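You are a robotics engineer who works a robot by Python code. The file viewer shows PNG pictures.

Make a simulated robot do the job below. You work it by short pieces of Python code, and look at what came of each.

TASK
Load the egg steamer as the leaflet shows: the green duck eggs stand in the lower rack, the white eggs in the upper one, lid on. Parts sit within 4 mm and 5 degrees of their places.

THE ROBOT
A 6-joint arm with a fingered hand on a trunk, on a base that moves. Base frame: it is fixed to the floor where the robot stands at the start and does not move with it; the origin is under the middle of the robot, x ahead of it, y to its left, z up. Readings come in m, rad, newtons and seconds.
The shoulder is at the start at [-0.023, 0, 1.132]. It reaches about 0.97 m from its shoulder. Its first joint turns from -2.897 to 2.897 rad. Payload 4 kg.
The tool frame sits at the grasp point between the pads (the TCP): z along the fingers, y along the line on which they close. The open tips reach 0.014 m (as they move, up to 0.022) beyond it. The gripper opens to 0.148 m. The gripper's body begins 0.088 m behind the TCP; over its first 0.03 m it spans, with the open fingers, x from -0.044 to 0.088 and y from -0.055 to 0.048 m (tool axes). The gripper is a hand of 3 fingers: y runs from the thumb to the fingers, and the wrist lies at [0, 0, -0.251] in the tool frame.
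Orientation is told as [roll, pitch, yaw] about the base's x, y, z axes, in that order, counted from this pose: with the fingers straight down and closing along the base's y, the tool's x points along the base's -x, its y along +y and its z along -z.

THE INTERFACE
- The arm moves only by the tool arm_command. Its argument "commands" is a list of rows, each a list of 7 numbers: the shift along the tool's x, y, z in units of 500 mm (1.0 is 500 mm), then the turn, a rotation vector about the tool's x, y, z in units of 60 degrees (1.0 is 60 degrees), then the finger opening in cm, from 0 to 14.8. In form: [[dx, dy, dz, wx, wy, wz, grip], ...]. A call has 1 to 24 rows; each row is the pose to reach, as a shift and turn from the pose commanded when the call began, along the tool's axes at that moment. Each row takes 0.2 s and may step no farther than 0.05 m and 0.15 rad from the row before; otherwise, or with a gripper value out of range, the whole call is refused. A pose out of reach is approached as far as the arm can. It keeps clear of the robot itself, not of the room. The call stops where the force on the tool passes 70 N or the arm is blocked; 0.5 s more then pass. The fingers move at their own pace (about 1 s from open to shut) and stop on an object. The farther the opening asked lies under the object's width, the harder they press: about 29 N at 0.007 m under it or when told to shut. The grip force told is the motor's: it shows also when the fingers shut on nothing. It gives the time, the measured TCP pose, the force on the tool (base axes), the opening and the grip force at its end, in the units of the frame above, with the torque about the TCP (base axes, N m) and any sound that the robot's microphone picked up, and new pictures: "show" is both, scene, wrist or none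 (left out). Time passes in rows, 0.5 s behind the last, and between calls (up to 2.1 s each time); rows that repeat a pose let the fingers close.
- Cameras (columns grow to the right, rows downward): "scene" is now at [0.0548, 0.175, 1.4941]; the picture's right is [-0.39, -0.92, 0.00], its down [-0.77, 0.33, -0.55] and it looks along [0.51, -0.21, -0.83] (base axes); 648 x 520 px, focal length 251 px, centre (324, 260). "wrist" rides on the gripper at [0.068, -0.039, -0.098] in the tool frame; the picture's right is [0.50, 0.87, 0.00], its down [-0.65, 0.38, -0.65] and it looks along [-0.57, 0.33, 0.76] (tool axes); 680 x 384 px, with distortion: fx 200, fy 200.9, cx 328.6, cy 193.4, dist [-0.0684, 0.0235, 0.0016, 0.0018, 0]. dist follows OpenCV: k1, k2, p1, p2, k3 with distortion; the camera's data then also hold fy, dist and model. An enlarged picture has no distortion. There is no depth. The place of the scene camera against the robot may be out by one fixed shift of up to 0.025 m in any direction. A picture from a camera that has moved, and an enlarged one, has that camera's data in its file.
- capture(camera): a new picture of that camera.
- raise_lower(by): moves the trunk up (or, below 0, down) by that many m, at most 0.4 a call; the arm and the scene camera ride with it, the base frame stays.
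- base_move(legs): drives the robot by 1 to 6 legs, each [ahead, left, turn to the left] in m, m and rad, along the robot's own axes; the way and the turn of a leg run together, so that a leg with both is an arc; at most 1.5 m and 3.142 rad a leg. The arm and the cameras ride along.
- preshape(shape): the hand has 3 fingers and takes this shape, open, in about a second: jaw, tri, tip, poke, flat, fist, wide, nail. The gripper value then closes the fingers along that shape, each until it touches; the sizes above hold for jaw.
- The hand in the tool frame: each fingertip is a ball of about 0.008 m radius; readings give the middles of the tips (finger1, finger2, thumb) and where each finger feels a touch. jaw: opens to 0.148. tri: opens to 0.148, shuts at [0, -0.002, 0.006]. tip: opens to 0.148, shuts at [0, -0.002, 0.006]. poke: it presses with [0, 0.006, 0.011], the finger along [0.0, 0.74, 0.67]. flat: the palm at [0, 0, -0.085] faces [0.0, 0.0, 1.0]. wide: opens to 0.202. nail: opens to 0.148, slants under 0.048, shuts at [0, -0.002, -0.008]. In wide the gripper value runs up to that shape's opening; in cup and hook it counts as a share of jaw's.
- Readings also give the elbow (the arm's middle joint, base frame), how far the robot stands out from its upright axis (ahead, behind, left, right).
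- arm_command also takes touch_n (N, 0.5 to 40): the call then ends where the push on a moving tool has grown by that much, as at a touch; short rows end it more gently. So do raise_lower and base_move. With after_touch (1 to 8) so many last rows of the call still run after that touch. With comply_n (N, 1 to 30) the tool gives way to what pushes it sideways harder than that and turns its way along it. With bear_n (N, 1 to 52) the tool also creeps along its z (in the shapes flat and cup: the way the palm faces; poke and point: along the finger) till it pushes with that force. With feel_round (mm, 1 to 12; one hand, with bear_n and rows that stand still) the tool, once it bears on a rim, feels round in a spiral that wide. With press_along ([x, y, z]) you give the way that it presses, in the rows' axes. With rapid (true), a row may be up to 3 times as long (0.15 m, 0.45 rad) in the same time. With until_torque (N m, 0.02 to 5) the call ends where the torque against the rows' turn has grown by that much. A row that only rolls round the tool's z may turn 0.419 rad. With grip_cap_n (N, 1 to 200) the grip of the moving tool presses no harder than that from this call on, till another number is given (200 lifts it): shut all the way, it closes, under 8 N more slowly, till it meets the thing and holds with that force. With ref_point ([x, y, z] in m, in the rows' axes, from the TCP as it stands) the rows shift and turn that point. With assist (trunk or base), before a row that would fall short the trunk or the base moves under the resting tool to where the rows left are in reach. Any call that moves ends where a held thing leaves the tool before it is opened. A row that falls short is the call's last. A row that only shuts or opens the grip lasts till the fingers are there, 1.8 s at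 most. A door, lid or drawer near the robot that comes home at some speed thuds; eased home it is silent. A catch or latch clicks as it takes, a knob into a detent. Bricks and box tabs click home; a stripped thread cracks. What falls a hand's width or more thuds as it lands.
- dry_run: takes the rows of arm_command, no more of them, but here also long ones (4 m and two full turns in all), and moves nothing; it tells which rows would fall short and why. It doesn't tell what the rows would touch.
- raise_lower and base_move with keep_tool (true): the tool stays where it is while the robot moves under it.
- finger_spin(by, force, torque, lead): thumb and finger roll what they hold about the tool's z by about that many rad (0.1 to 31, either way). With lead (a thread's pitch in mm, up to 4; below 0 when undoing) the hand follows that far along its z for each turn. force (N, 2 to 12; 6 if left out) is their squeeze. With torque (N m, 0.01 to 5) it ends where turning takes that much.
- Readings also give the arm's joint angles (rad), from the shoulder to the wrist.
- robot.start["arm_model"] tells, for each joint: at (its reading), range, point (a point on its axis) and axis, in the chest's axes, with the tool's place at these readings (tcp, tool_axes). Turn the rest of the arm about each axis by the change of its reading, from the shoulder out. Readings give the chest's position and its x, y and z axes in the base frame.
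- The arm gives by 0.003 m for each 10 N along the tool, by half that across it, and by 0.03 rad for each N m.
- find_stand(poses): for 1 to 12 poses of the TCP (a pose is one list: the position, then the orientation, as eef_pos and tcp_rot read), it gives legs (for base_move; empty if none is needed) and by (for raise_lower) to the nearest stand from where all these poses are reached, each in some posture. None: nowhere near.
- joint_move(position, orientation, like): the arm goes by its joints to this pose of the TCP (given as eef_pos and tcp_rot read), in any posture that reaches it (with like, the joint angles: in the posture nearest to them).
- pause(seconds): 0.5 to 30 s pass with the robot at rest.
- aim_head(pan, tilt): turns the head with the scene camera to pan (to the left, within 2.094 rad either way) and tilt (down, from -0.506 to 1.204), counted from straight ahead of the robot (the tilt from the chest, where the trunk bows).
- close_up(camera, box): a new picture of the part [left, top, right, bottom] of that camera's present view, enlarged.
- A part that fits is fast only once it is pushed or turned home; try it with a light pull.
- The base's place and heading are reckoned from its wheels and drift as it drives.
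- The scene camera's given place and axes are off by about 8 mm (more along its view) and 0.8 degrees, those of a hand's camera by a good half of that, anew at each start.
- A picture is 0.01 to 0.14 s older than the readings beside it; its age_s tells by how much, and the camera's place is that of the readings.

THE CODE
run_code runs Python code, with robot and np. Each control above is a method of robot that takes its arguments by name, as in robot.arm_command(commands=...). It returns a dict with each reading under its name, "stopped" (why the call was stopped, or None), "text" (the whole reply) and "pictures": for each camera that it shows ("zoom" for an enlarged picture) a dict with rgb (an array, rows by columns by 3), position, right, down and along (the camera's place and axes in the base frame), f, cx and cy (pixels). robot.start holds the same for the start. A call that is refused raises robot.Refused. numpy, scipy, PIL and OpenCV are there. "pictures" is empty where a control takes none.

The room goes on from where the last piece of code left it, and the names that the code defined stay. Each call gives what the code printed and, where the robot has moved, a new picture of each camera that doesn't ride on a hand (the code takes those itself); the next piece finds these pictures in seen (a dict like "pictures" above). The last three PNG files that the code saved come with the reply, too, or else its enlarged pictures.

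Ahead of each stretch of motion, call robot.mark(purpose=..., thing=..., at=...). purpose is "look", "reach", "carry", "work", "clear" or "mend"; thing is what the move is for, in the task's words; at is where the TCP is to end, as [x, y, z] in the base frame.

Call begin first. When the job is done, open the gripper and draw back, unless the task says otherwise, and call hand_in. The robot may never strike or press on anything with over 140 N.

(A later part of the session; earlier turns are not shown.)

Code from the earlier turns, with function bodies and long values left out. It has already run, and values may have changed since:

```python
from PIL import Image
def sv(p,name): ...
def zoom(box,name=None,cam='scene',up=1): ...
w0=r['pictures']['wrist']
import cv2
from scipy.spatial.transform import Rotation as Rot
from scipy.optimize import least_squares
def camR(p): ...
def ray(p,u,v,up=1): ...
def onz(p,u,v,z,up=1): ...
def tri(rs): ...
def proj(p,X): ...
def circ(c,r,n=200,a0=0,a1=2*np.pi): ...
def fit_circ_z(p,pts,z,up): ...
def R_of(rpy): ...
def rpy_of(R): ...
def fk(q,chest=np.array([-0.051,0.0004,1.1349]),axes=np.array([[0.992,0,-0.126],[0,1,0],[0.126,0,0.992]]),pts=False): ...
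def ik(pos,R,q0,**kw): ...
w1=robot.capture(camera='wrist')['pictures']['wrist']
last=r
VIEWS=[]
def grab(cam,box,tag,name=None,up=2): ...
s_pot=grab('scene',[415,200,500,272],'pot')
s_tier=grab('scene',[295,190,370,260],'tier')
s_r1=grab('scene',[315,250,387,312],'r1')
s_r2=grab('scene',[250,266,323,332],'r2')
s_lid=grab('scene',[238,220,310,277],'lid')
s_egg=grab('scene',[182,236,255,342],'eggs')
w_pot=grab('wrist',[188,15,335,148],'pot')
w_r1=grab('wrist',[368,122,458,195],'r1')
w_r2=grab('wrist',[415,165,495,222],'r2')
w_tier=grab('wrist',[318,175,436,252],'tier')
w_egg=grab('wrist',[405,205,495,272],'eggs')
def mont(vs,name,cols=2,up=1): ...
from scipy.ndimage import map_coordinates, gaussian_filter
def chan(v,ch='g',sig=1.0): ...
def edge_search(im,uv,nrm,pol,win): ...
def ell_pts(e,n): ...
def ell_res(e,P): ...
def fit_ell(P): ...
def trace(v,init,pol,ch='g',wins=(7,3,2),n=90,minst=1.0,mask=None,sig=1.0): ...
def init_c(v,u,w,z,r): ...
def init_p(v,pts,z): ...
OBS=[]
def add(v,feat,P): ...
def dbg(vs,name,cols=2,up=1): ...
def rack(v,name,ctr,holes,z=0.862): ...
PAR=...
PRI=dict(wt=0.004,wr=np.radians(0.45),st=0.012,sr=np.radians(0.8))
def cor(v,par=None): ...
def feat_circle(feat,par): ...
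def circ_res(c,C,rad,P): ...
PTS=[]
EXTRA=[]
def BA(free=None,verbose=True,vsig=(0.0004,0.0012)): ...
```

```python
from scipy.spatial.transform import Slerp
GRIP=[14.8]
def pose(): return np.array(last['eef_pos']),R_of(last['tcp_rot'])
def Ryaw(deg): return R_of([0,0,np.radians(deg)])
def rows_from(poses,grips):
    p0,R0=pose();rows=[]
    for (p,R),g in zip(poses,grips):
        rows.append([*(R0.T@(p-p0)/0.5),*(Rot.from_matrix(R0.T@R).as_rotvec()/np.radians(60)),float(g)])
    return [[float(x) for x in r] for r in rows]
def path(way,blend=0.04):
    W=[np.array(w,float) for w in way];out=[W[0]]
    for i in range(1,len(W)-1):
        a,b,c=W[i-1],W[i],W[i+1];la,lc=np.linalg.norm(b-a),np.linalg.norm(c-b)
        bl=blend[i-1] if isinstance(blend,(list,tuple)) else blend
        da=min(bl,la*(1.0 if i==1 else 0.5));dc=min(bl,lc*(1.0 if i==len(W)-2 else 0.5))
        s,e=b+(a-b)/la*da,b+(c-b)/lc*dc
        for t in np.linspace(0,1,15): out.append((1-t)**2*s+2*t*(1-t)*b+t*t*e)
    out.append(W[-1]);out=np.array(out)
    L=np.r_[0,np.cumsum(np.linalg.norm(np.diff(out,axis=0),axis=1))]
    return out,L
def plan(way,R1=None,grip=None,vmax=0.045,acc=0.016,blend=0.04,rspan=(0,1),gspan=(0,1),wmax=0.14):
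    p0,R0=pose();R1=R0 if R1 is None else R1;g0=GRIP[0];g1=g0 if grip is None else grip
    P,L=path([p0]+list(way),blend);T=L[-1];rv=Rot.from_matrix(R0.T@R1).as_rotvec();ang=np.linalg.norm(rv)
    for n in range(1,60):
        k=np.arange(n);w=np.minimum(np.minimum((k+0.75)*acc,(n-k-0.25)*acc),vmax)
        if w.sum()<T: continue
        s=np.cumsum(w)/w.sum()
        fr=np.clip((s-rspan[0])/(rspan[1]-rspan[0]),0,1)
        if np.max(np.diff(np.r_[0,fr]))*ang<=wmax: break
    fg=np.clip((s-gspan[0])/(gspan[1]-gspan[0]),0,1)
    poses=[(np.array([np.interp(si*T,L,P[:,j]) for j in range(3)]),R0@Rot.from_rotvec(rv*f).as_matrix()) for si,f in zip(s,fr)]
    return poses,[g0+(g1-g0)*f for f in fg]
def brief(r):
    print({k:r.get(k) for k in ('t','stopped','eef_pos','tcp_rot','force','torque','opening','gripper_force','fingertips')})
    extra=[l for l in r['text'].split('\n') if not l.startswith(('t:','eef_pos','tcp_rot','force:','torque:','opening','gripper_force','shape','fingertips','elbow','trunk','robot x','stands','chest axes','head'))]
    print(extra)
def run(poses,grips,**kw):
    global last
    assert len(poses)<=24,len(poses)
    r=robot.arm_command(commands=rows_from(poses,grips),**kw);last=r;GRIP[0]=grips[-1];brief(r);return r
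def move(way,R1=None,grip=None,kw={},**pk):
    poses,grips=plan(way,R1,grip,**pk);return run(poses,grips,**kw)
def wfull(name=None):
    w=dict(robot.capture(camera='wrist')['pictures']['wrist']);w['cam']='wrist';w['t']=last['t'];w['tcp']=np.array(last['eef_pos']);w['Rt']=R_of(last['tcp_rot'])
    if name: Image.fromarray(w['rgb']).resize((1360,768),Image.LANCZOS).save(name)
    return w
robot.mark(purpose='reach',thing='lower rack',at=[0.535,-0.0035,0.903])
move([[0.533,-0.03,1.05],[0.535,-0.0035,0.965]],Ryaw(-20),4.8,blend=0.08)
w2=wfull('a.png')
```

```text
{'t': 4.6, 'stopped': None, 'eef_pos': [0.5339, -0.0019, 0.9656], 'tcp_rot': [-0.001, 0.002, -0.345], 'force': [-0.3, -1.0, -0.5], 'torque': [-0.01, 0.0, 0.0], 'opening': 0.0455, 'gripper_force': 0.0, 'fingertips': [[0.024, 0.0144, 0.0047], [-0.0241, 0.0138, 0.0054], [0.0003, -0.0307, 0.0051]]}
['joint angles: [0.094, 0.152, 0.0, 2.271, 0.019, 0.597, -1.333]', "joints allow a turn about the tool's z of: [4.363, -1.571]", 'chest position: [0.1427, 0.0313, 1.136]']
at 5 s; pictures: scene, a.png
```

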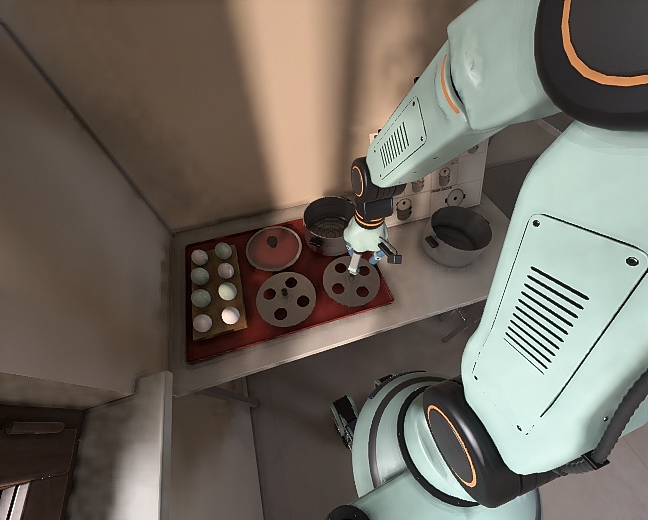

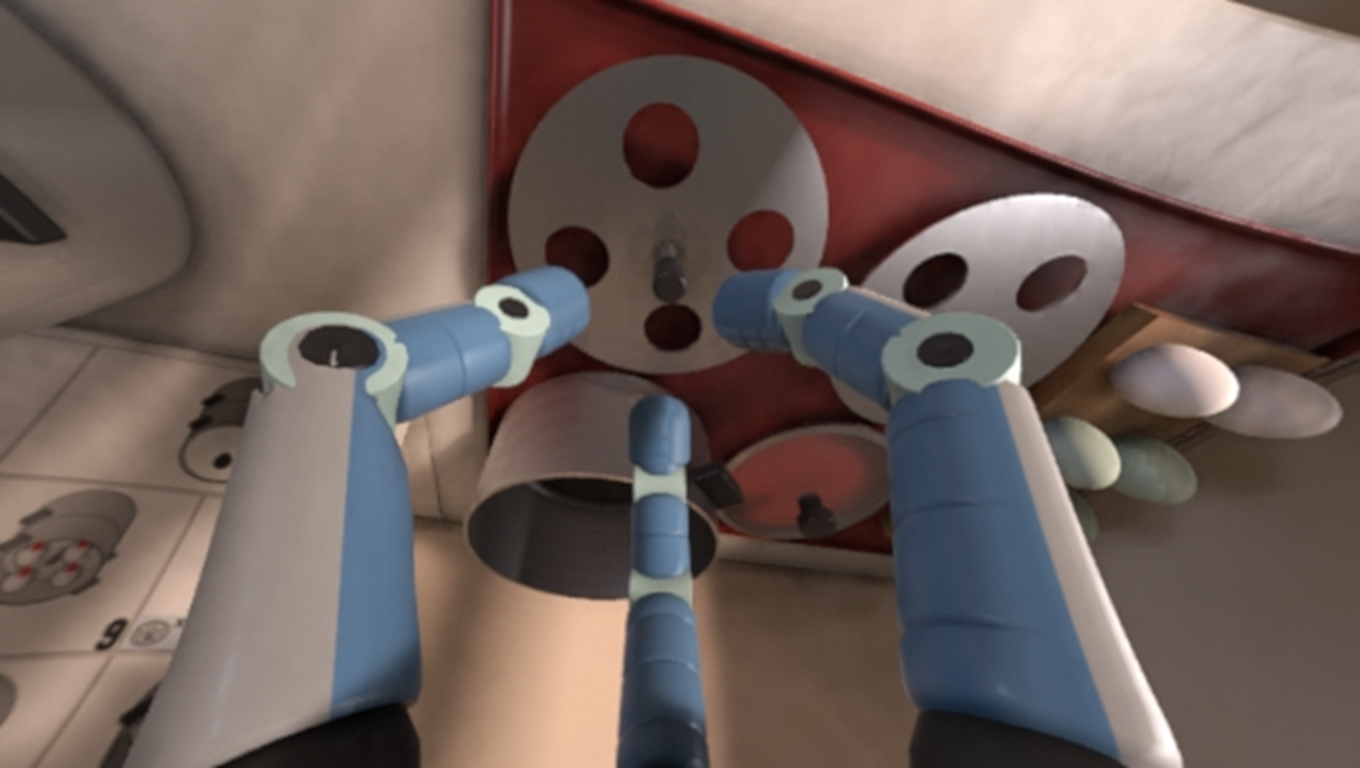

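```python
s_hand=grab('scene',[335,220,412,292],'hand','a.png',up=2)
w2_r1=grab('wrist',[240,15,430,200],'r1')
w2_r2=grab('wrist',[400,85,580,215],'r2')
w2_tier=grab('wrist',[222,175,460,310],'tier')
w2_egg=grab('wrist',[500,140,680,280],'eggs')
mont([w2_r1,w2_r2,w2_tier,w2_egg],'b.png')
```

```text
at 5 s; pictures: a.png, b.png
```

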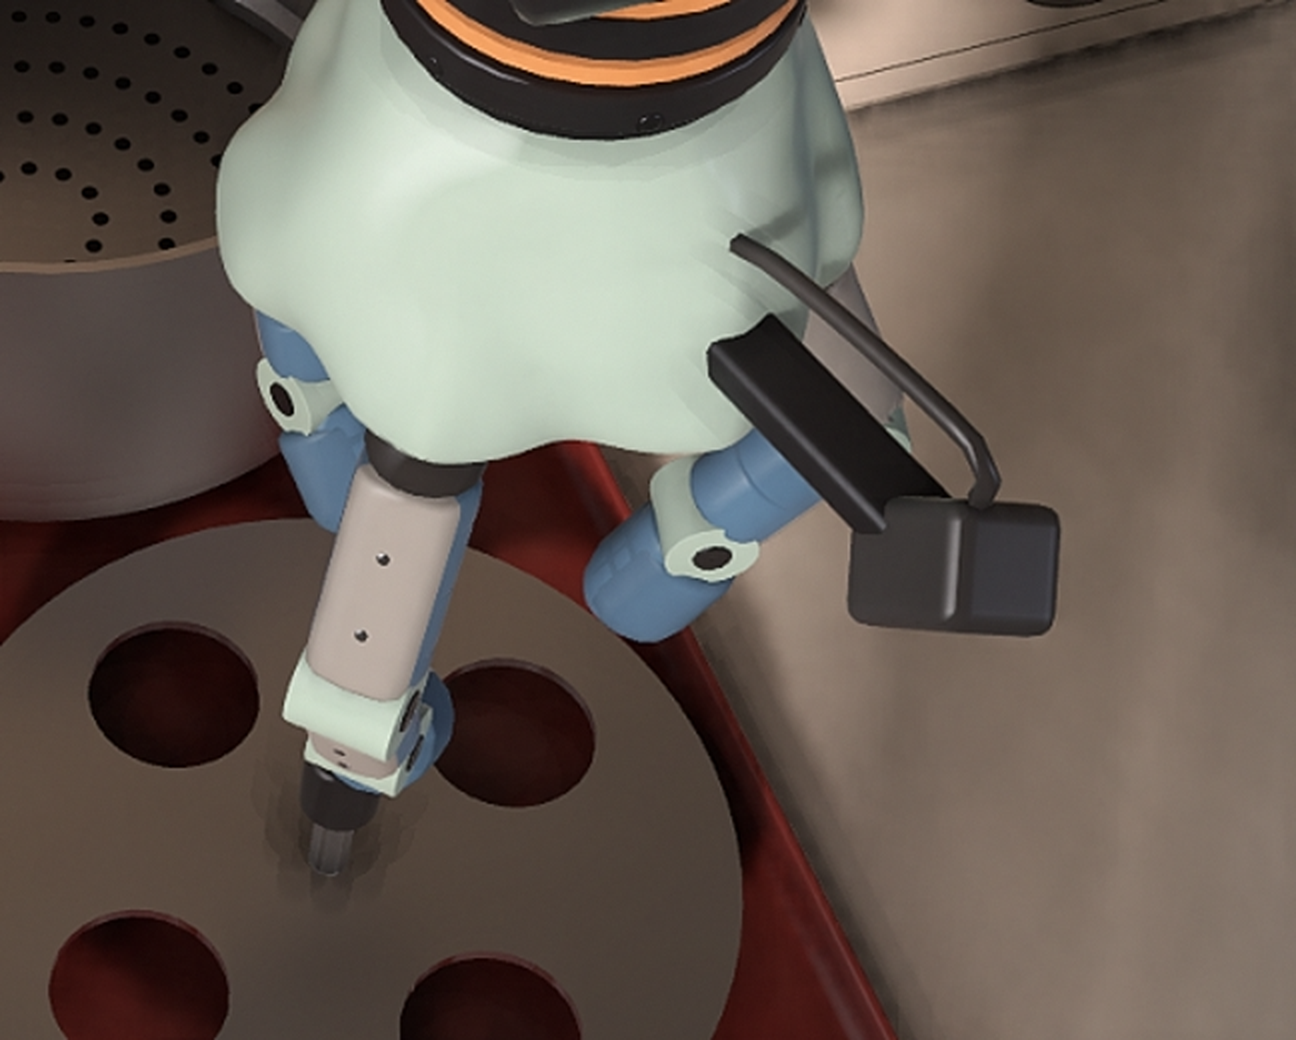

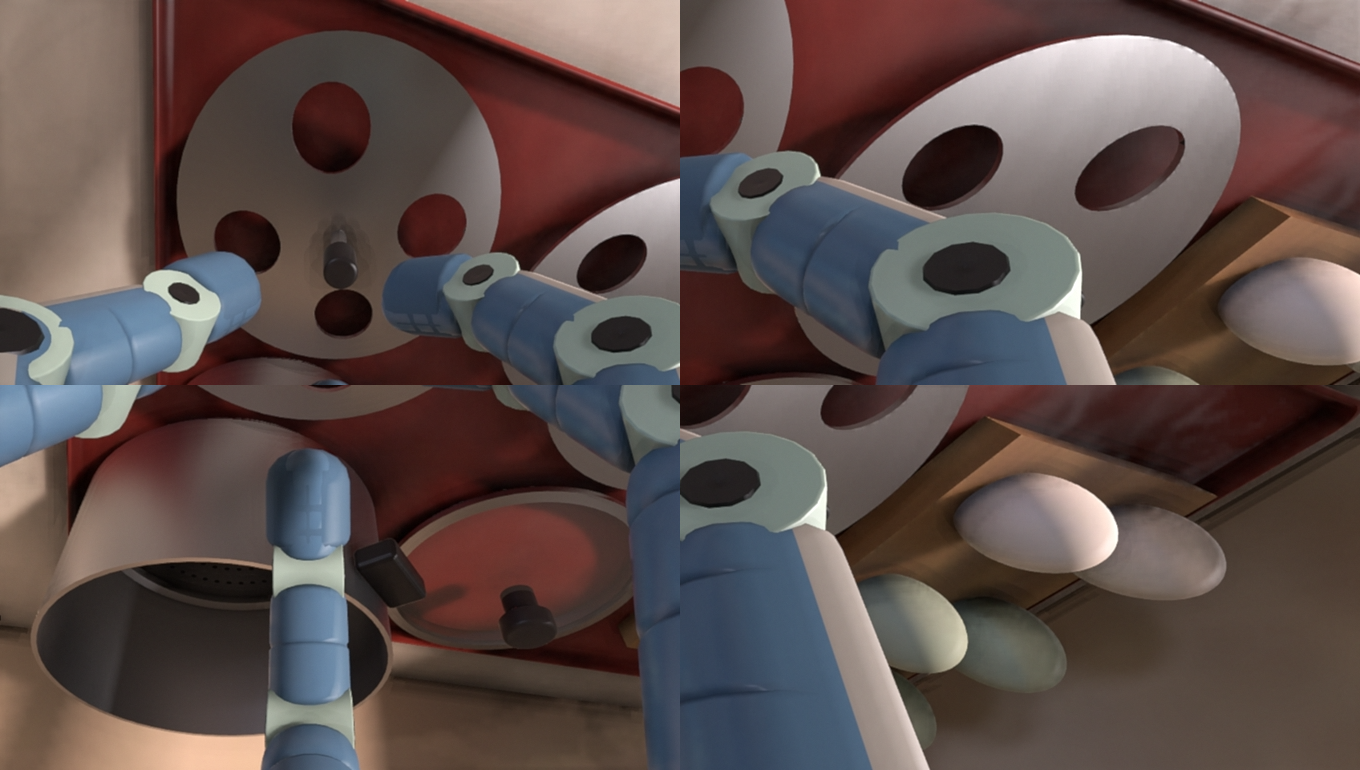

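```python
def polymask(polys):
    def m(P):
        ok=np.ones(len(P),bool)
        for pl in polys:
            pl=np.array(pl,np.float32)
            ok&=np.array([cv2.pointPolygonTest(pl,(float(u),float(w)),False)<0 for u,w in P])
        return ok
    return m
# drop the far-side (wall) points of the holes in the scene view of r1
for i,(v,f,P) in enumerate(OBS):
    if v is s_r1 and f[1][0]=='h': OBS[i]=(v,f,P[P[:,1]>P[:,1].mean()-5])
m=polymask([[(140,270),(225,245),(268,270),(262,320),(215,350),(140,350)],[(378,262),(470,248),(530,250),(530,385),(380,340)]])
add(w2_r1,('r1','plate'),trace(w2_r1,[(178,195),(340,31),(500,195),(345,358),(225,80),(455,80)],-1,wins=(6,3,2),n=120,mask=m)[0])
add(w2_r1,('r1','h2'),trace(w2_r1,[(293,127),(331,82),(371,127),(331,172),(303,96)],1,wins=(4,2),n=40)[0])
add(w2_r1,('r1','h0'),trace(w2_r1,[(315,313),(343,290),(372,313),(343,335),(323,297)],1,wins=(4,2),n=40)[0])
add(w2_r1,('r1','h1'),trace(w2_r1,[(398,230),(435,194),(467,220),(455,248),(410,205)],1,wins=(4,2),n=40,mask=lambda P:P[:,1]<250)[0])
add(w2_r1,('r1','h3'),trace(w2_r1,[(214,236),(243,211),(280,247),(265,271),(268,222)],1,wins=(4,2),n=40,mask=lambda P:(P[:,1]<245)|(P[:,0]>262))[0])
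add(w2_r2,('r2','h2'),trace(w2_r2,[(223,182),(260,135),(300,125),(323,150),(290,195),(248,209)],1,wins=(5,2),n=40)[0])
add(w2_r2,('r2','h1'),trace(w2_r2,[(395,190),(430,143),(480,127),(505,147),(475,192),(420,211)],1,wins=(5,2),n=40)[0])
add(w2_r2,('r2','plate'),trace(w2_r2,[(160,177),(280,78),(440,35),(540,65),(560,125),(525,225),(440,310),(118,315)],-1,wins=(7,3,2),n=120,mask=lambda P:(P[:,1]<170)|((P[:,0]>420)&(P[:,1]<320)))[0])
add(w2_tier,('tier','rim'),trace(w2_tier,[(36,255),(100,193),(215,178),(370,225),(389,265),(360,315),(230,348),(100,322)],1,'r',wins=(4,2,1.5),n=120,mask=lambda P:(P[:,0]<262)|(P[:,0]>356))[0])
dbg([w2_r1,w2_r2,w2_tier],'a.png')
BA(verbose=2)
```

```text
wt [-0.0047  0.0019  0.0027] +- [0.0044 0.0037 0.0043]
wr [-0.0024  0.0012  0.0063] +- [0.0014 0.0036 0.0041]
st [-0.0058  0.0035 -0.0107] +- [0.0059 0.0036 0.005 ]
sr [-0.0011 -0.002  -0.0015] +- [0.0015 0.0032 0.0046]
pot [ 0.5446 -0.3582  0.9239] +- [0.0027 0.0039 0.0048]
tier [ 0.7337 -0.016   0.9257] +- [0.0025 0.0033 0.0048]
lid [0.7534 0.1778 0.8412] +- [0.003  0.0034 0.0048]
r1 [0.5428 0.0023 0.8538 0.2537] +- [0.0028 0.0041 0.0048 0.0053]
r2 [0.5611 0.1966 0.8543 0.9516] +- [0.0033 0.0042 0.0048 0.0053]
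dims [0.0863 0.0836 0.0493 0.0179 0.0902] +- [0.0002 0.0002 0.0001 0.0001 0.0003]
vs_1.9 [-0.  0.  0.  0.  0.  0.] +- [0.0004 0.0004 0.0004 0.0012 0.0012 0.0012]
vw_1.9 [ 0.      0.0001  0.0001  0.0005 -0.001   0.0012] +- [0.0004 0.0004 0.0004 0.001  0.0013 0.0015]
vw_4.6 [-0.     -0.0001 -0.0001 -0.      0.0012 -0.0014] +- [0.0004 0.0004 0.0004 0.0009 0.0014 0.0015]
cost 124.71761740574462 [0.33, 0.22, 0.17, 0.33, 0.23, 0.92, 0.27, 0.45, 0.32, 0.24, 0.26, 1.63, 0.19, 0.28, 0.32, 0.24, 0.21, 0.16, 0.16, 0.4, 0.94, 0.3, 0.26, 0.29, 0.32, 0.22, 0.56, 1.08, 0.11, 0.36, 0.21, 0.18, 0.26, 0.38]
at 5 s; pictures: a.png
```

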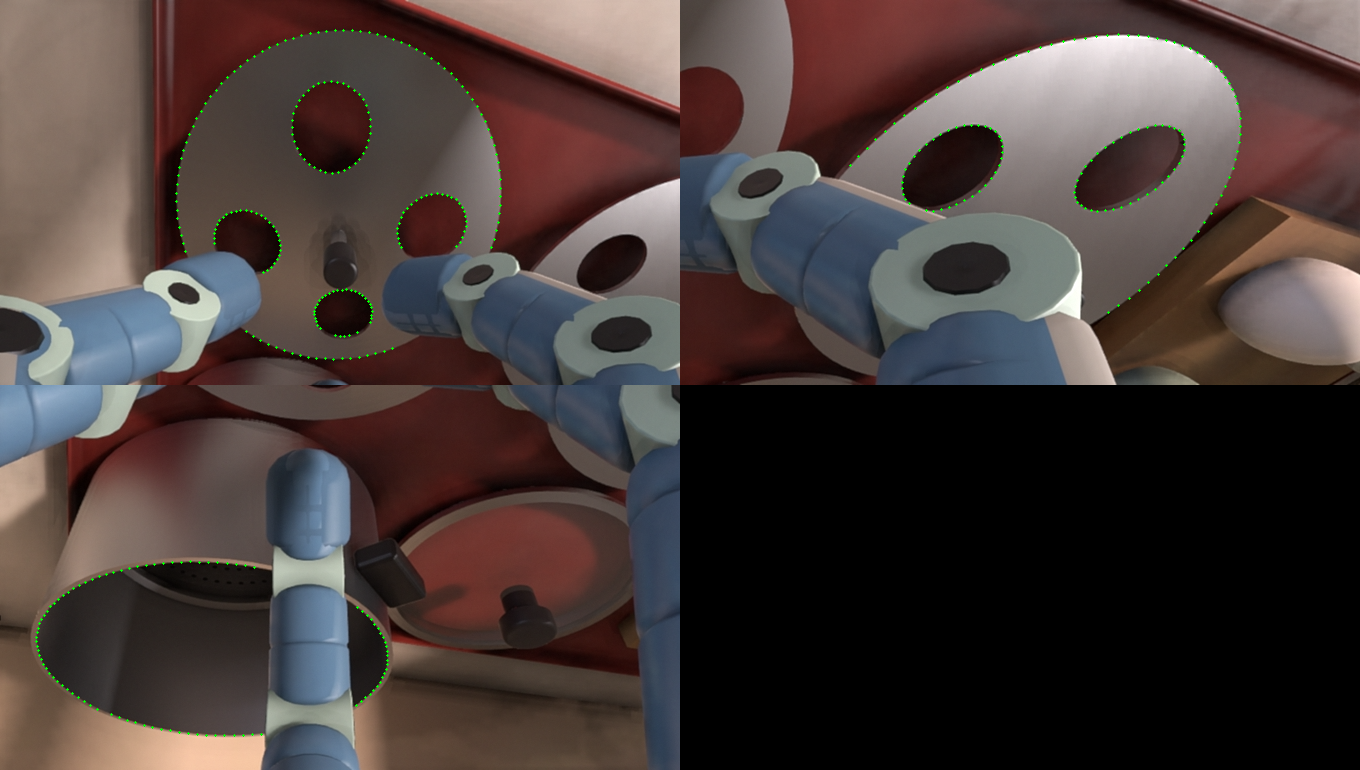

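```python
w2_tips=grab('wrist',[230,115,430,250],'tips')
def sph_outline(c,X,r,n=60):
    d=X-c['position'];D=np.linalg.norm(d);d/=D;a=np.cross(d,[0.3,0.5,0.8]);a/=np.linalg.norm(a);b=np.cross(d,a)
    t=np.linspace(0,2*np.pi,n);rr=r*np.sqrt(1-(r/D)**2)
    return proj(c,X-d*r*r/D+rr*(np.outer(np.cos(t),a)+np.outer(np.sin(t),b)))
def overlay(v,curves,name,up=2,cols=None,gain=1.0):
    a=np.array(Image.fromarray(np.clip(v['rgb']*gain,0,255).astype(np.uint8)).resize((v['rgb'].shape[1]*up,v['rgb'].shape[0]*up),Image.LANCZOS))
    for i,cv in enumerate(curves):
        cv2.polylines(a,[np.round((np.array(cv)*up-0.5)*16).astype(np.int32)],False,cols[i] if cols else (0,255,0),1,cv2.LINE_AA,4)
    Image.fromarray(a).save(name)
tips=np.array(last['fingertips']);T=w2_tips['tcp']+tips@w2_tips['Rt'].T
nom={k:w2_tips[k] for k in('position','right','down','along','f','cx','cy')}
overlay(w2_tips,[sph_outline(nom,X,0.008) for X in T]+[sph_outline(cor(w2_tips),X,0.008) for X in T],'a.png',cols=[(255,255,0)]*3+[(0,255,0)]*3)
overlay(s_hand,[sph_outline(cor(s_hand),X,0.008) for X in T],'b.png')
def tt(X,v=w2): return v['Rt'].T@(X-v['tcp'])
for n,a,b in [('thumb dist',(513,308),(711,558)),('f1 mid',(944,349),(409,711)),('f1 dist',(806,289),(415,755))]:
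    X,e=tri([ray(cor(w2),*a,2),ray(cor(s_hand),*b,2)]);print(n,tt(X),e)
print(w2['Rt'].T@(w2['position']-w2['tcp']), w_pot['Rt'].T@(w_pot['position']-w_pot['tcp']))
```

```text
thumb dist [ 0.0078 -0.0461 -0.016 ] [0.0001, 0.0001]
f1 mid [ 0.0544  0.0152 -0.0467] [0.0002, 0.0002]
f1 dist [ 0.0434  0.0093 -0.0143] [0.0001, 0.0001]
[ 0.0679 -0.0378 -0.0961] [ 0.0693 -0.0378 -0.0975]
at 5 s; pictures: a.png, b.png
```

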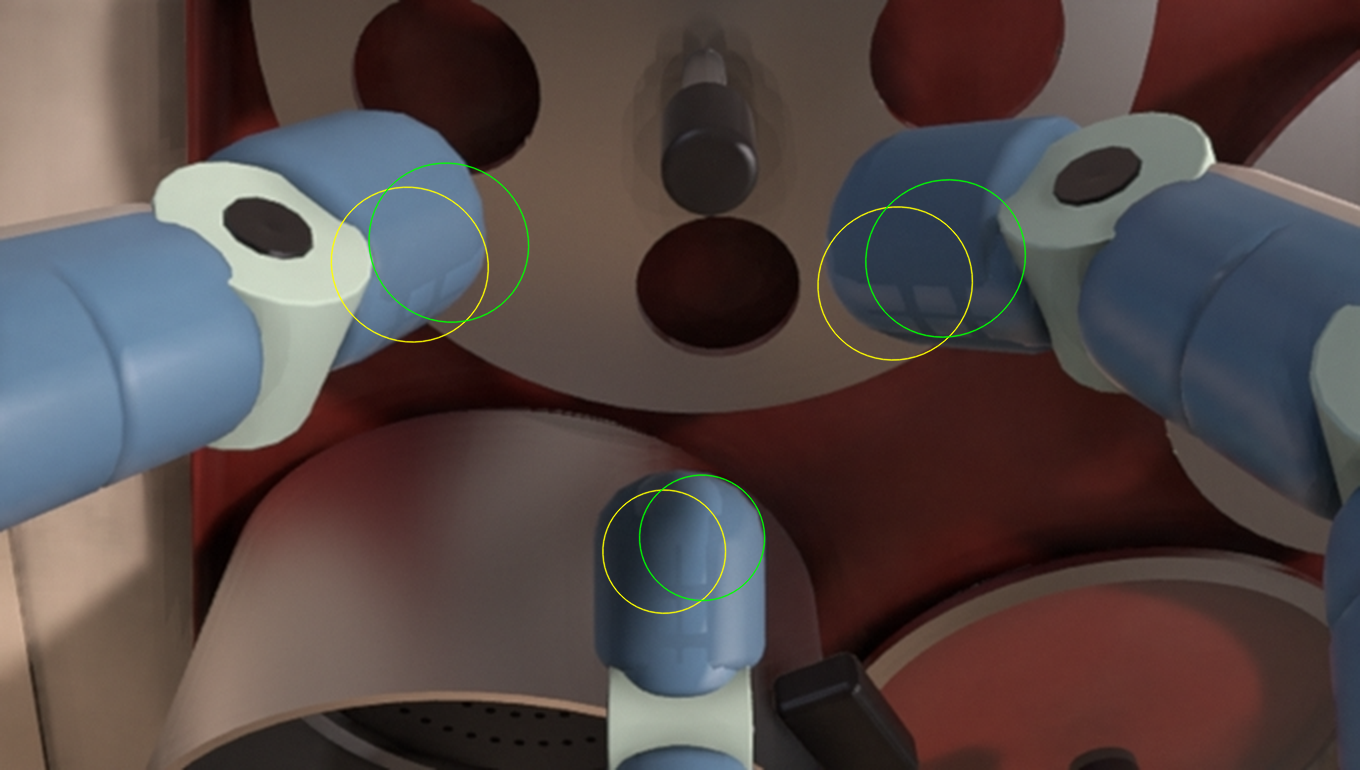

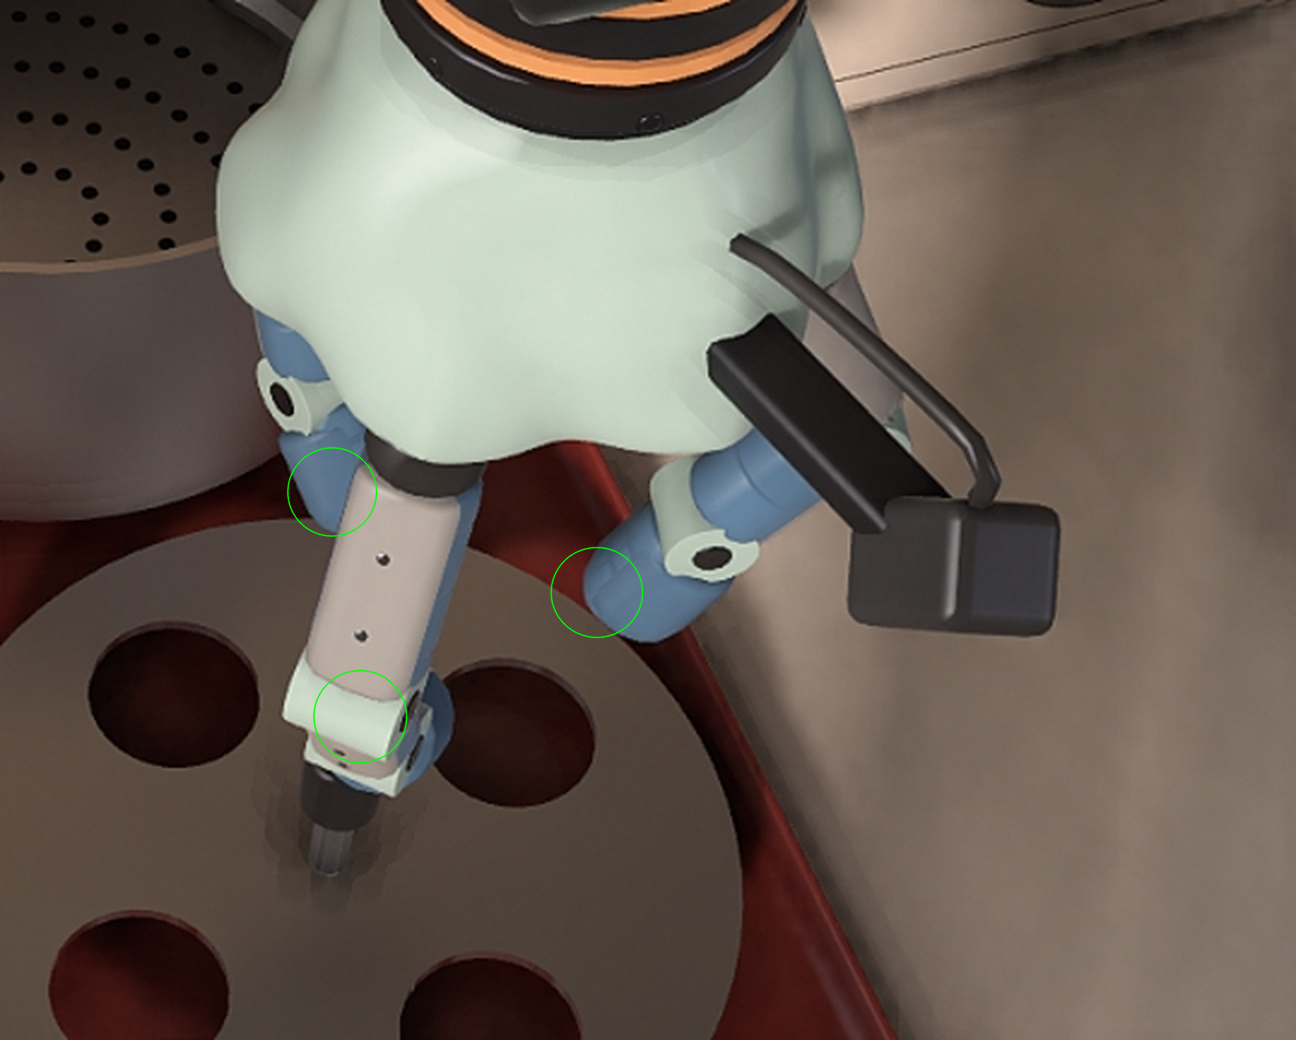

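```python
MOUNT=np.array([0.068,-0.0388,-0.0975])
def tool_from_cam(v):
    Rm=np.array([[0.50,0.866,0.0],[-0.654,0.378,-0.655],[-0.567,0.3275,0.7557]]).T
    U,_,Vt=np.linalg.svd(Rm);R=camR(v)@(U@Vt).T
    return np.array(v['position'])-R@MOUNT,R
for v in (w0,w1,w2):
    p,R=tool_from_cam(v);print(p,rpy_of(R))
p2,R2=tool_from_cam(w2)
tipobs=[(w2_tips,p2+R2@tips[2],np.array([405,235])/2),(w2_tips,p2+R2@tips[0],np.array([905,258])/2),(w2_tips,p2+R2@tips[1],np.array([680,545])/2)]
EXTRA.append(lambda p:np.concatenate([(proj(cor(v,p),X)[0]-uv)/[6,9] for v,X,uv in tipobs]))
PAR['k1']=np.array([0.54,0,0.897])
PTS.append((s_r1,'k1',np.array([337,703-520])));PTS.append((w_r1,'k1',np.array([1043-680,267])));PTS.append((w2_r1,'k1',np.array([341,274.5])))
BA()
c=cor(s_r1);k=PAR['k1']
for h in (0.015,0.018,0.02):
  print(h,proj(c,circ(k-[0,0,h],0.008,60))[:,1].max()+520)
print(np.ptp(proj(c,circ(k,0.008,60))[:,0]))
```

```text
[ 0.289  -0.2981  1.1729] [-0.0013  0.0008 -0.0001]
[ 0.4823 -0.2679  1.173 ] [-0.0007  0.0024 -0.    ]
[ 0.5342 -0.0011  0.9641] [-0.0021  0.0026 -0.345 ]
wt [0.0001 0.0015 0.0051] +- [0.001  0.0013 0.0033]
wr [-0.0024 -0.002   0.0101] +- [0.0015 0.0021 0.0025]
st [-0.012   0.0055 -0.0099] +- [0.002  0.0014 0.0039]
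sr [-0.0011  0.0007  0.0028] +- [0.0015 0.0021 0.0026]
pot [ 0.5433 -0.354   0.9215] +- [0.0017 0.0012 0.0027]
tier [ 0.7343 -0.0124  0.9234] +- [0.0016 0.0008 0.0027]
lid [0.7551 0.1815 0.8388] +- [0.0019 0.001  0.0027]
r1 [0.5433 0.0069 0.8514 0.2486] +- [0.0018 0.0009 0.0026 0.0028]
r2 [0.5627 0.2013 0.8519 0.9465] +- [0.0021 0.001  0.0027 0.0028]
dims [0.0864 0.0837 0.0494 0.0179 0.0903] +- [0.0002 0.0002 0.0001 0.     0.0002]
k1 [0.5436 0.007  0.8937] +- [0.0019 0.0009 0.0028]
cost 127.01377817835866 [0.33, 0.22, 0.17, 0.33, 0.23, 0.92, 0.27, 0.45, 0.32, 0.24, 0.27, 1.62, 0.19, 0.28, 0.32, 0.24, 0.21, 0.16, 0.16, 0.4, 0.94, 0.3, 0.25, 0.28, 0.32, 0.22, 0.55, 1.08, 0.11, 0.36, 0.21, 0.18, 0.26, 0.39, 0.37, 0.54, 0.09]
0.015 747.0829222743621
0.018 751.4467336954687
0.02 754.3389467988031
48.018460160584254
at 5 s; pictures: none, as the robot has not moved
```

```python
CMD=[None]
def pose():
    return CMD[0] if CMD[0] is not None else (np.array(last['eef_pos']),R_of(last['tcp_rot']))
def resync():
    w=wfull();p,R=tool_from_cam(w);pe=np.array(last['eef_pos']);Re=R_of(last['tcp_rot'])
    CMD[0]=((p+pe)/2,Re);return CMD[0]
def run(poses,grips,**kw):
    global last
    assert len(poses)<=24,len(poses)
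    r=robot.arm_command(commands=rows_from(poses,grips),**kw);last=r;GRIP[0]=grips[-1];brief(r)
    if r['stopped'] or 'bear_n' in kw or 'comply_n' in kw: resync()
    else: CMD[0]=poses[-1]
    w=wfull();p,R=tool_from_cam(w);print('cmd',CMD[0][0],'cam-tcp',p,np.degrees(rpy_of(R)))
    return r
CMD[0]=(np.array([0.5341,-0.0016,0.9648]),Ryaw(-19.8))
move([[0.5433,0.007,0.925],[0.5433,0.007,0.892]],Ryaw(-20),3.2,blend=0.02,acc=0.01)
w3=wfull('a.png')
w3_r1=grab('wrist',[200,40,460,290],'r1','b.png')
```

```text
{'t': 6.1, 'stopped': None, 'eef_pos': [0.5434, 0.0061, 0.8922], 'tcp_rot': [-0.002, 0.006, -0.353], 'force': [0.0, -1.1, 0.9], 'torque': [-0.03, 0.03, -0.02], 'opening': 0.0329, 'gripper_force': 0.1, 'fingertips': [[0.0191, 0.0108, 0.0051], [-0.0209, 0.0123, 0.0057], [0.0, -0.0232, 0.0054]]}
['joint angles: [0.068, 0.347, 0.0, 2.271, 0.021, 0.401, -1.302]', "joints allow a turn about the tool's z of: [4.189, -1.745]", 'chest position: [0.1427, 0.0312, 1.136]']
cmd [0.5433 0.007  0.892 ] cam-tcp [0.544  0.0054 0.8923] [ -0.1056   0.2348 -20.319 ]
at 6 s; pictures: scene, a.png, b.png
```

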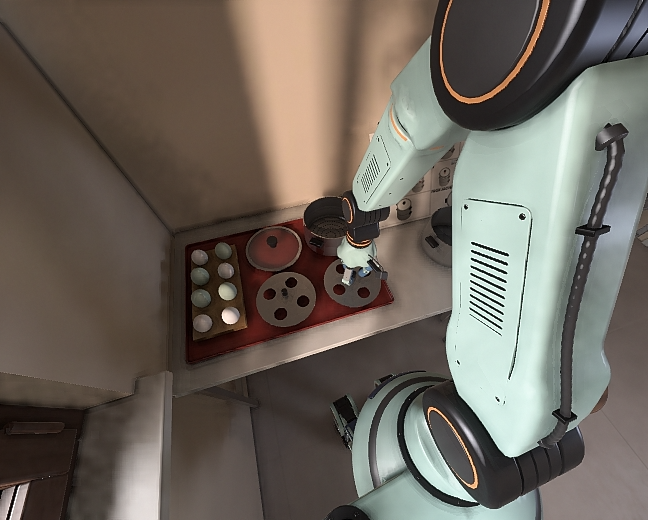

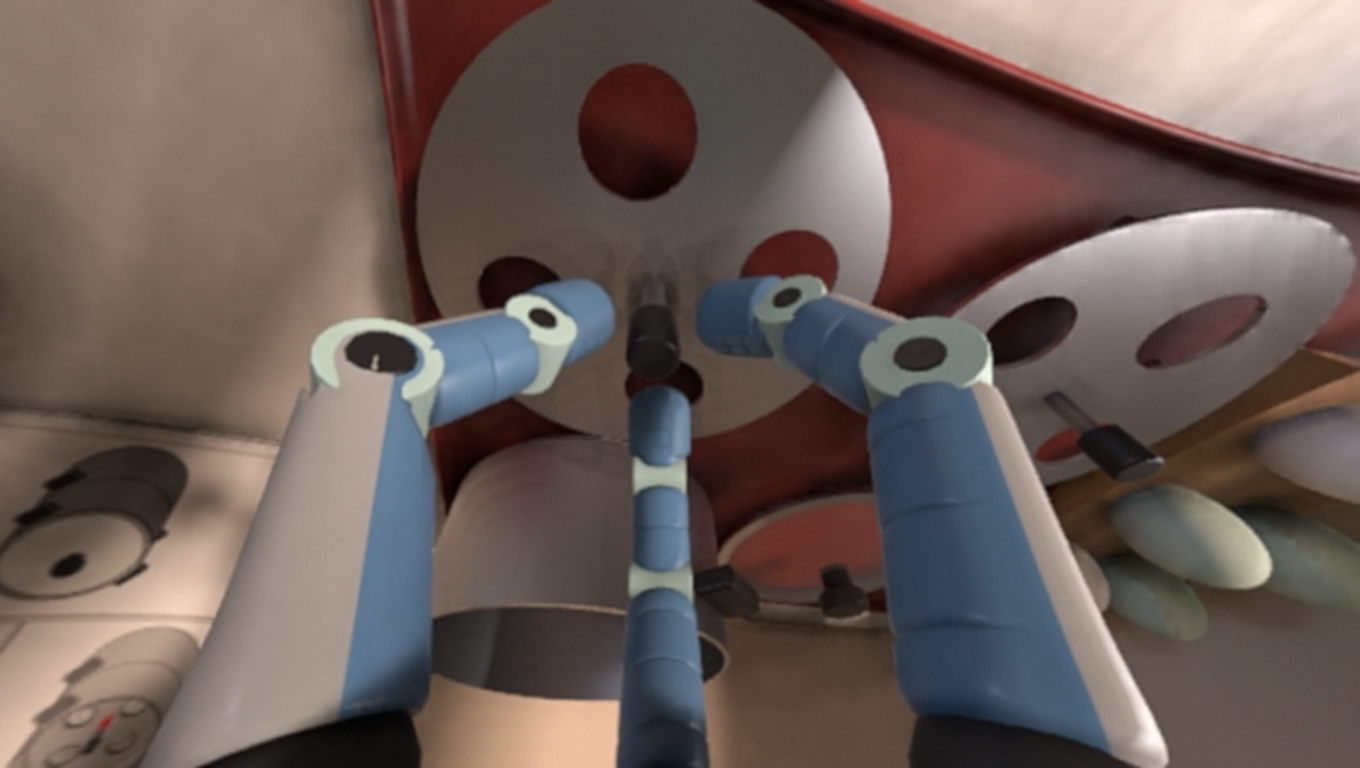

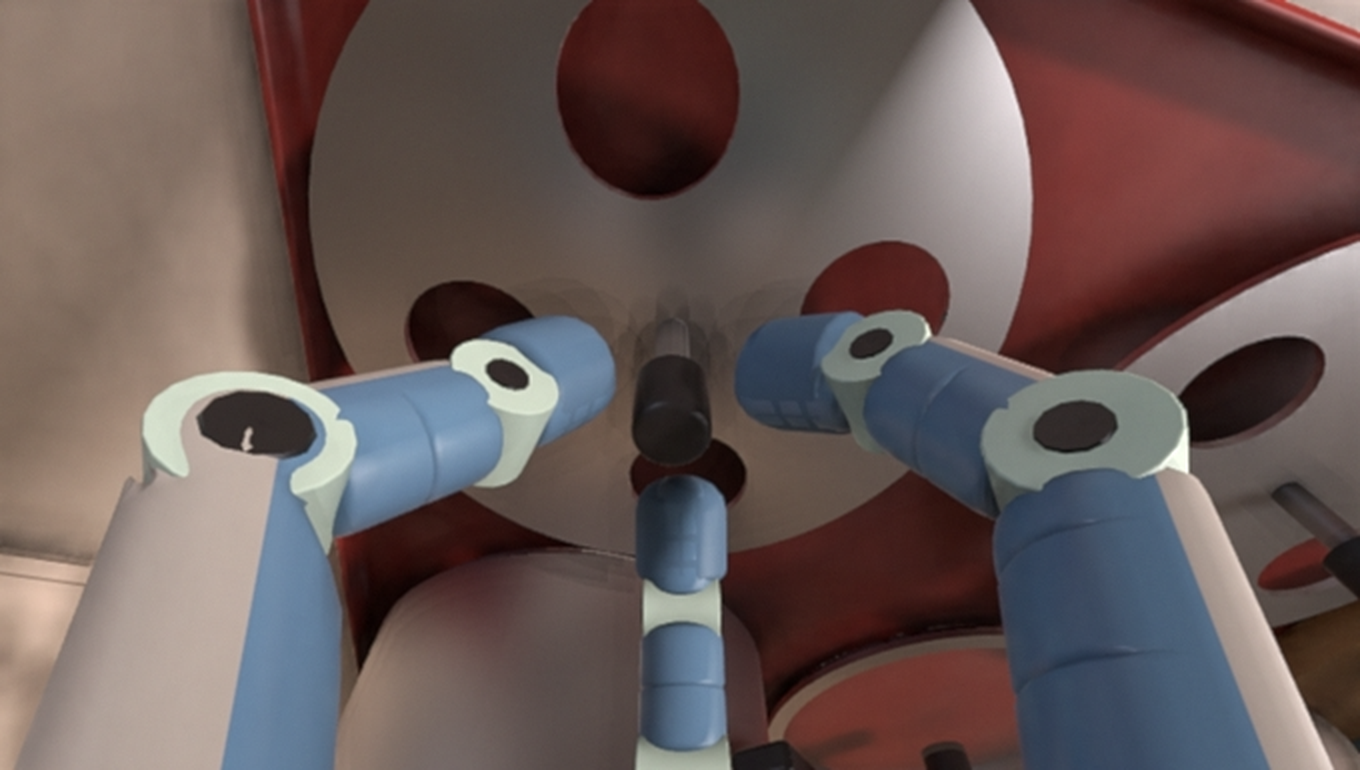

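```python
def fingermask(v,dil=7):
    a=cv2.GaussianBlur(v['rgb'],(5,5),0).astype(int)
    m=((a[...,2]-a[...,0]>14)|((a[...,1]-a[...,0]>6)&(a[...,1]>90))).astype(np.uint8)
    m=cv2.morphologyEx(m,cv2.MORPH_CLOSE,np.ones((25,25),np.uint8))
    return cv2.dilate(m,np.ones((2*dil+1,2*dil+1),np.uint8))>0
def auto(v,feat,pol,ch='g',win=5,n=90,minst=1.5,mask=None,fm=True,store=True,C=None,rad=None,tol=0.9):
    if C is None: C,rad=feat_circle(feat,PAR)
    c=cor(v);im=chan(v,ch);FM=fingermask(v) if fm else None;x=np.array([C[0],C[1],rad]);H,W=im.shape
    for w in (win,2.0):
        X=circ([x[0],x[1],C[2]],x[2],n+1)[:-1];uv=proj(c,X);N=proj(c,X+(X-[x[0],x[1],C[2]])*0.01)-uv
        Tn=np.roll(uv,-1,0)-np.roll(uv,1,0);Nn=np.c_[Tn[:,1],-Tn[:,0]];Nn/=np.linalg.norm(Nn,axis=1)[:,None];Nn*=np.sign((Nn*N).sum(1))[:,None]
        P,st,ok=edge_search(im,uv,Nn,pol,w);ok&=st>minst;ok&=((X-c['position'])@c['along'])>0.02
        if FM is not None: ok&=~FM[np.clip(P[:,1].astype(int),0,H-1),np.clip(P[:,0].astype(int),0,W-1)]
        if mask is not None: ok&=mask(P)
        P=P[ok]
        if len(P)<6: return None
        s=least_squares(lambda y:np.r_[circ_res(c,np.array([y[0],y[1],C[2]]),y[2],P),(y[2]-rad)/0.0005],x,loss='cauchy',f_scale=0.5,x_scale=0.001);x=s.x
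    P=P[np.abs(s.fun[:-1])<tol]
    if store: add(v,feat,P)
    else: v.setdefault('dbg',[]).append(P)
    print(feat,len(P),'shift mm',np.round((x-[C[0],C[1],rad])*1000,1));return P,x
auto(w3_r1,('r1','plate'),-1,n=120,win=8)
for h in 'h1','h2','h3': auto(w3_r1,('r1',h),1,n=40,win=8)
w3_t=grab('wrist',[200,270,400,384],'tier');auto(w3_t,('tier','rim'),1,'r',n=120,win=6)
w3_r2=grab('wrist',[470,90,680,250],'r2');auto(w3_r2,('r2','plate'),-1,n=120,win=8)
for h in 'h1','h2': auto(w3_r2,('r2',h),1,n=40,win=8)
dbg([w3_r1,w3_t,w3_r2],'a.png')
BA(verbose=2,vsig=(0.0006,0.0012))
def hold(grip,n=2,**kw):
    p,R=pose();return run([(p,R)]*n,[grip]*n,**kw)
hold(0.0,2,grip_cap_n=20)
w4_r1=grab('wrist',[200,40,460,290],'r1held','b.png')
```

```text
('r1', 'plate') 59 shift mm [-2.6 -2.8  0.9]
('r1', 'h1') 20 shift mm [-3.1 -2.4  0.1]
('r1', 'h2') 29 shift mm [-3.5 -3.  -0.1]
('r1', 'h3') 16 shift mm [-2.7 -3.3 -0. ]
('tier', 'rim') 67 shift mm [ 5.  -1.6  1.7]
('r2', 'plate') 64 shift mm [1.3 0.3 1. ]
('r2', 'h1') 40 shift mm [0.6 0.6 0.2]
('r2', 'h2') 31 shift mm [0.8 0.  0.2]
wt [0.0006 0.002  0.006 ] +- [0.0013 0.0015 0.0036]
wr [-0.0043  0.0016  0.0049] +- [0.0011 0.0031 0.0036]
st [-0.0089  0.0057 -0.0087] +- [0.0026 0.0015 0.0041]
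sr [-0.0013 -0.0026 -0.0012] +- [0.0015 0.0029 0.004 ]
pot [ 0.5441 -0.3522  0.9229] +- [0.0022 0.0015 0.0029]
tier [ 0.7322 -0.0112  0.9252] +- [0.002  0.0012 0.0029]
lid [0.7522 0.1817 0.8408] +- [0.0024 0.0013 0.0029]
r1 [0.5423 0.0067 0.853  0.2551] +- [0.002  0.0009 0.0029 0.0047]
r2 [0.5607 0.2004 0.8535 0.953 ] +- [0.0024 0.0011 0.0029 0.0047]
dims [0.086  0.0832 0.0491 0.0178 0.0899] +- [0.0003 0.0003 0.0002 0.0001 0.0003]
vs_1.9 [-0.  0.  0.  0.  0.  0.] +- [0.0006 0.0006 0.0006 0.0012 0.0012 0.0012]
vw_1.9 [ 0.0001  0.0001 -0.0001  0.     -0.001  -0.0001] +- [0.0006 0.0006 0.0006 0.0008 0.0011 0.0012]
vw_4.6 [-0.0016 -0.0011  0.0008 -0.0002  0.0021 -0.0029] +- [0.0012 0.0008 0.0007 0.0008 0.0013 0.0012]
k1 [0.5426 0.0069 0.8953] +- [0.002 0.001 0.003]
vw_6.1 [ 0.0013  0.0007 -0.0007  0.0006 -0.0004  0.012 ] +- [0.0013 0.0008 0.0008 0.0009 0.001  0.0013]
cost 442.54965396714874 [0.28, 0.23, 0.24, 0.46, 0.27, 1.07, 0.34, 0.49, 0.29, 0.39, 0.4, 1.53, 0.37, 0.36, 0.38, 0.33, 0.26, 0.2, 0.27, 0.4, 0.97, 0.37, 0.49, 0.26, 0.35, 0.36, 0.49, 1.02, 0.19, 0.34, 0.17, 0.18, 0.33, 0.43, 0.63, 2.5, 2.17, 0.44, 3.67, 1.08, 0.72, 1.19, 0.38, 0.59, 0.1]
{'t': 7.6, 'stopped': None, 'eef_pos': [0.5434, 0.0061, 0.8921], 'tcp_rot': [-0.002, 0.004, -0.353], 'force': [-0.6, 0.3, 0.8], 'torque': [0.01, 0.01, -0.04], 'opening': 0.0133, 'gripper_force': 20.0, 'fingertips': [[0.0107, 0.0056, 0.0045], [-0.0117, 0.0066, 0.005], [0.0005, -0.0127, 0.0048]]}
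['mean force: [0.25, 0.04, 0.04]', 'touch: [[0.0059, 0.0037, 0.0049], [-0.007, 0.0033, 0.005], [0.0001, -0.0089, 0.0045]]', 'joint angles: [0.068, 0.346, 0.0, 2.271, 0.021, 0.401, -1.302]', "joints allow a turn about the tool's z of: [4.189, -1.745]", 'chest position: [0.1426, 0.0313, 1.136]']
cmd [0.5433 0.007  0.892 ] cam-tcp [0.5439 0.0055 0.8922] [ -0.1024   0.2093 -20.3207]
at 8 s; pictures: scene, a.png, b.png
```

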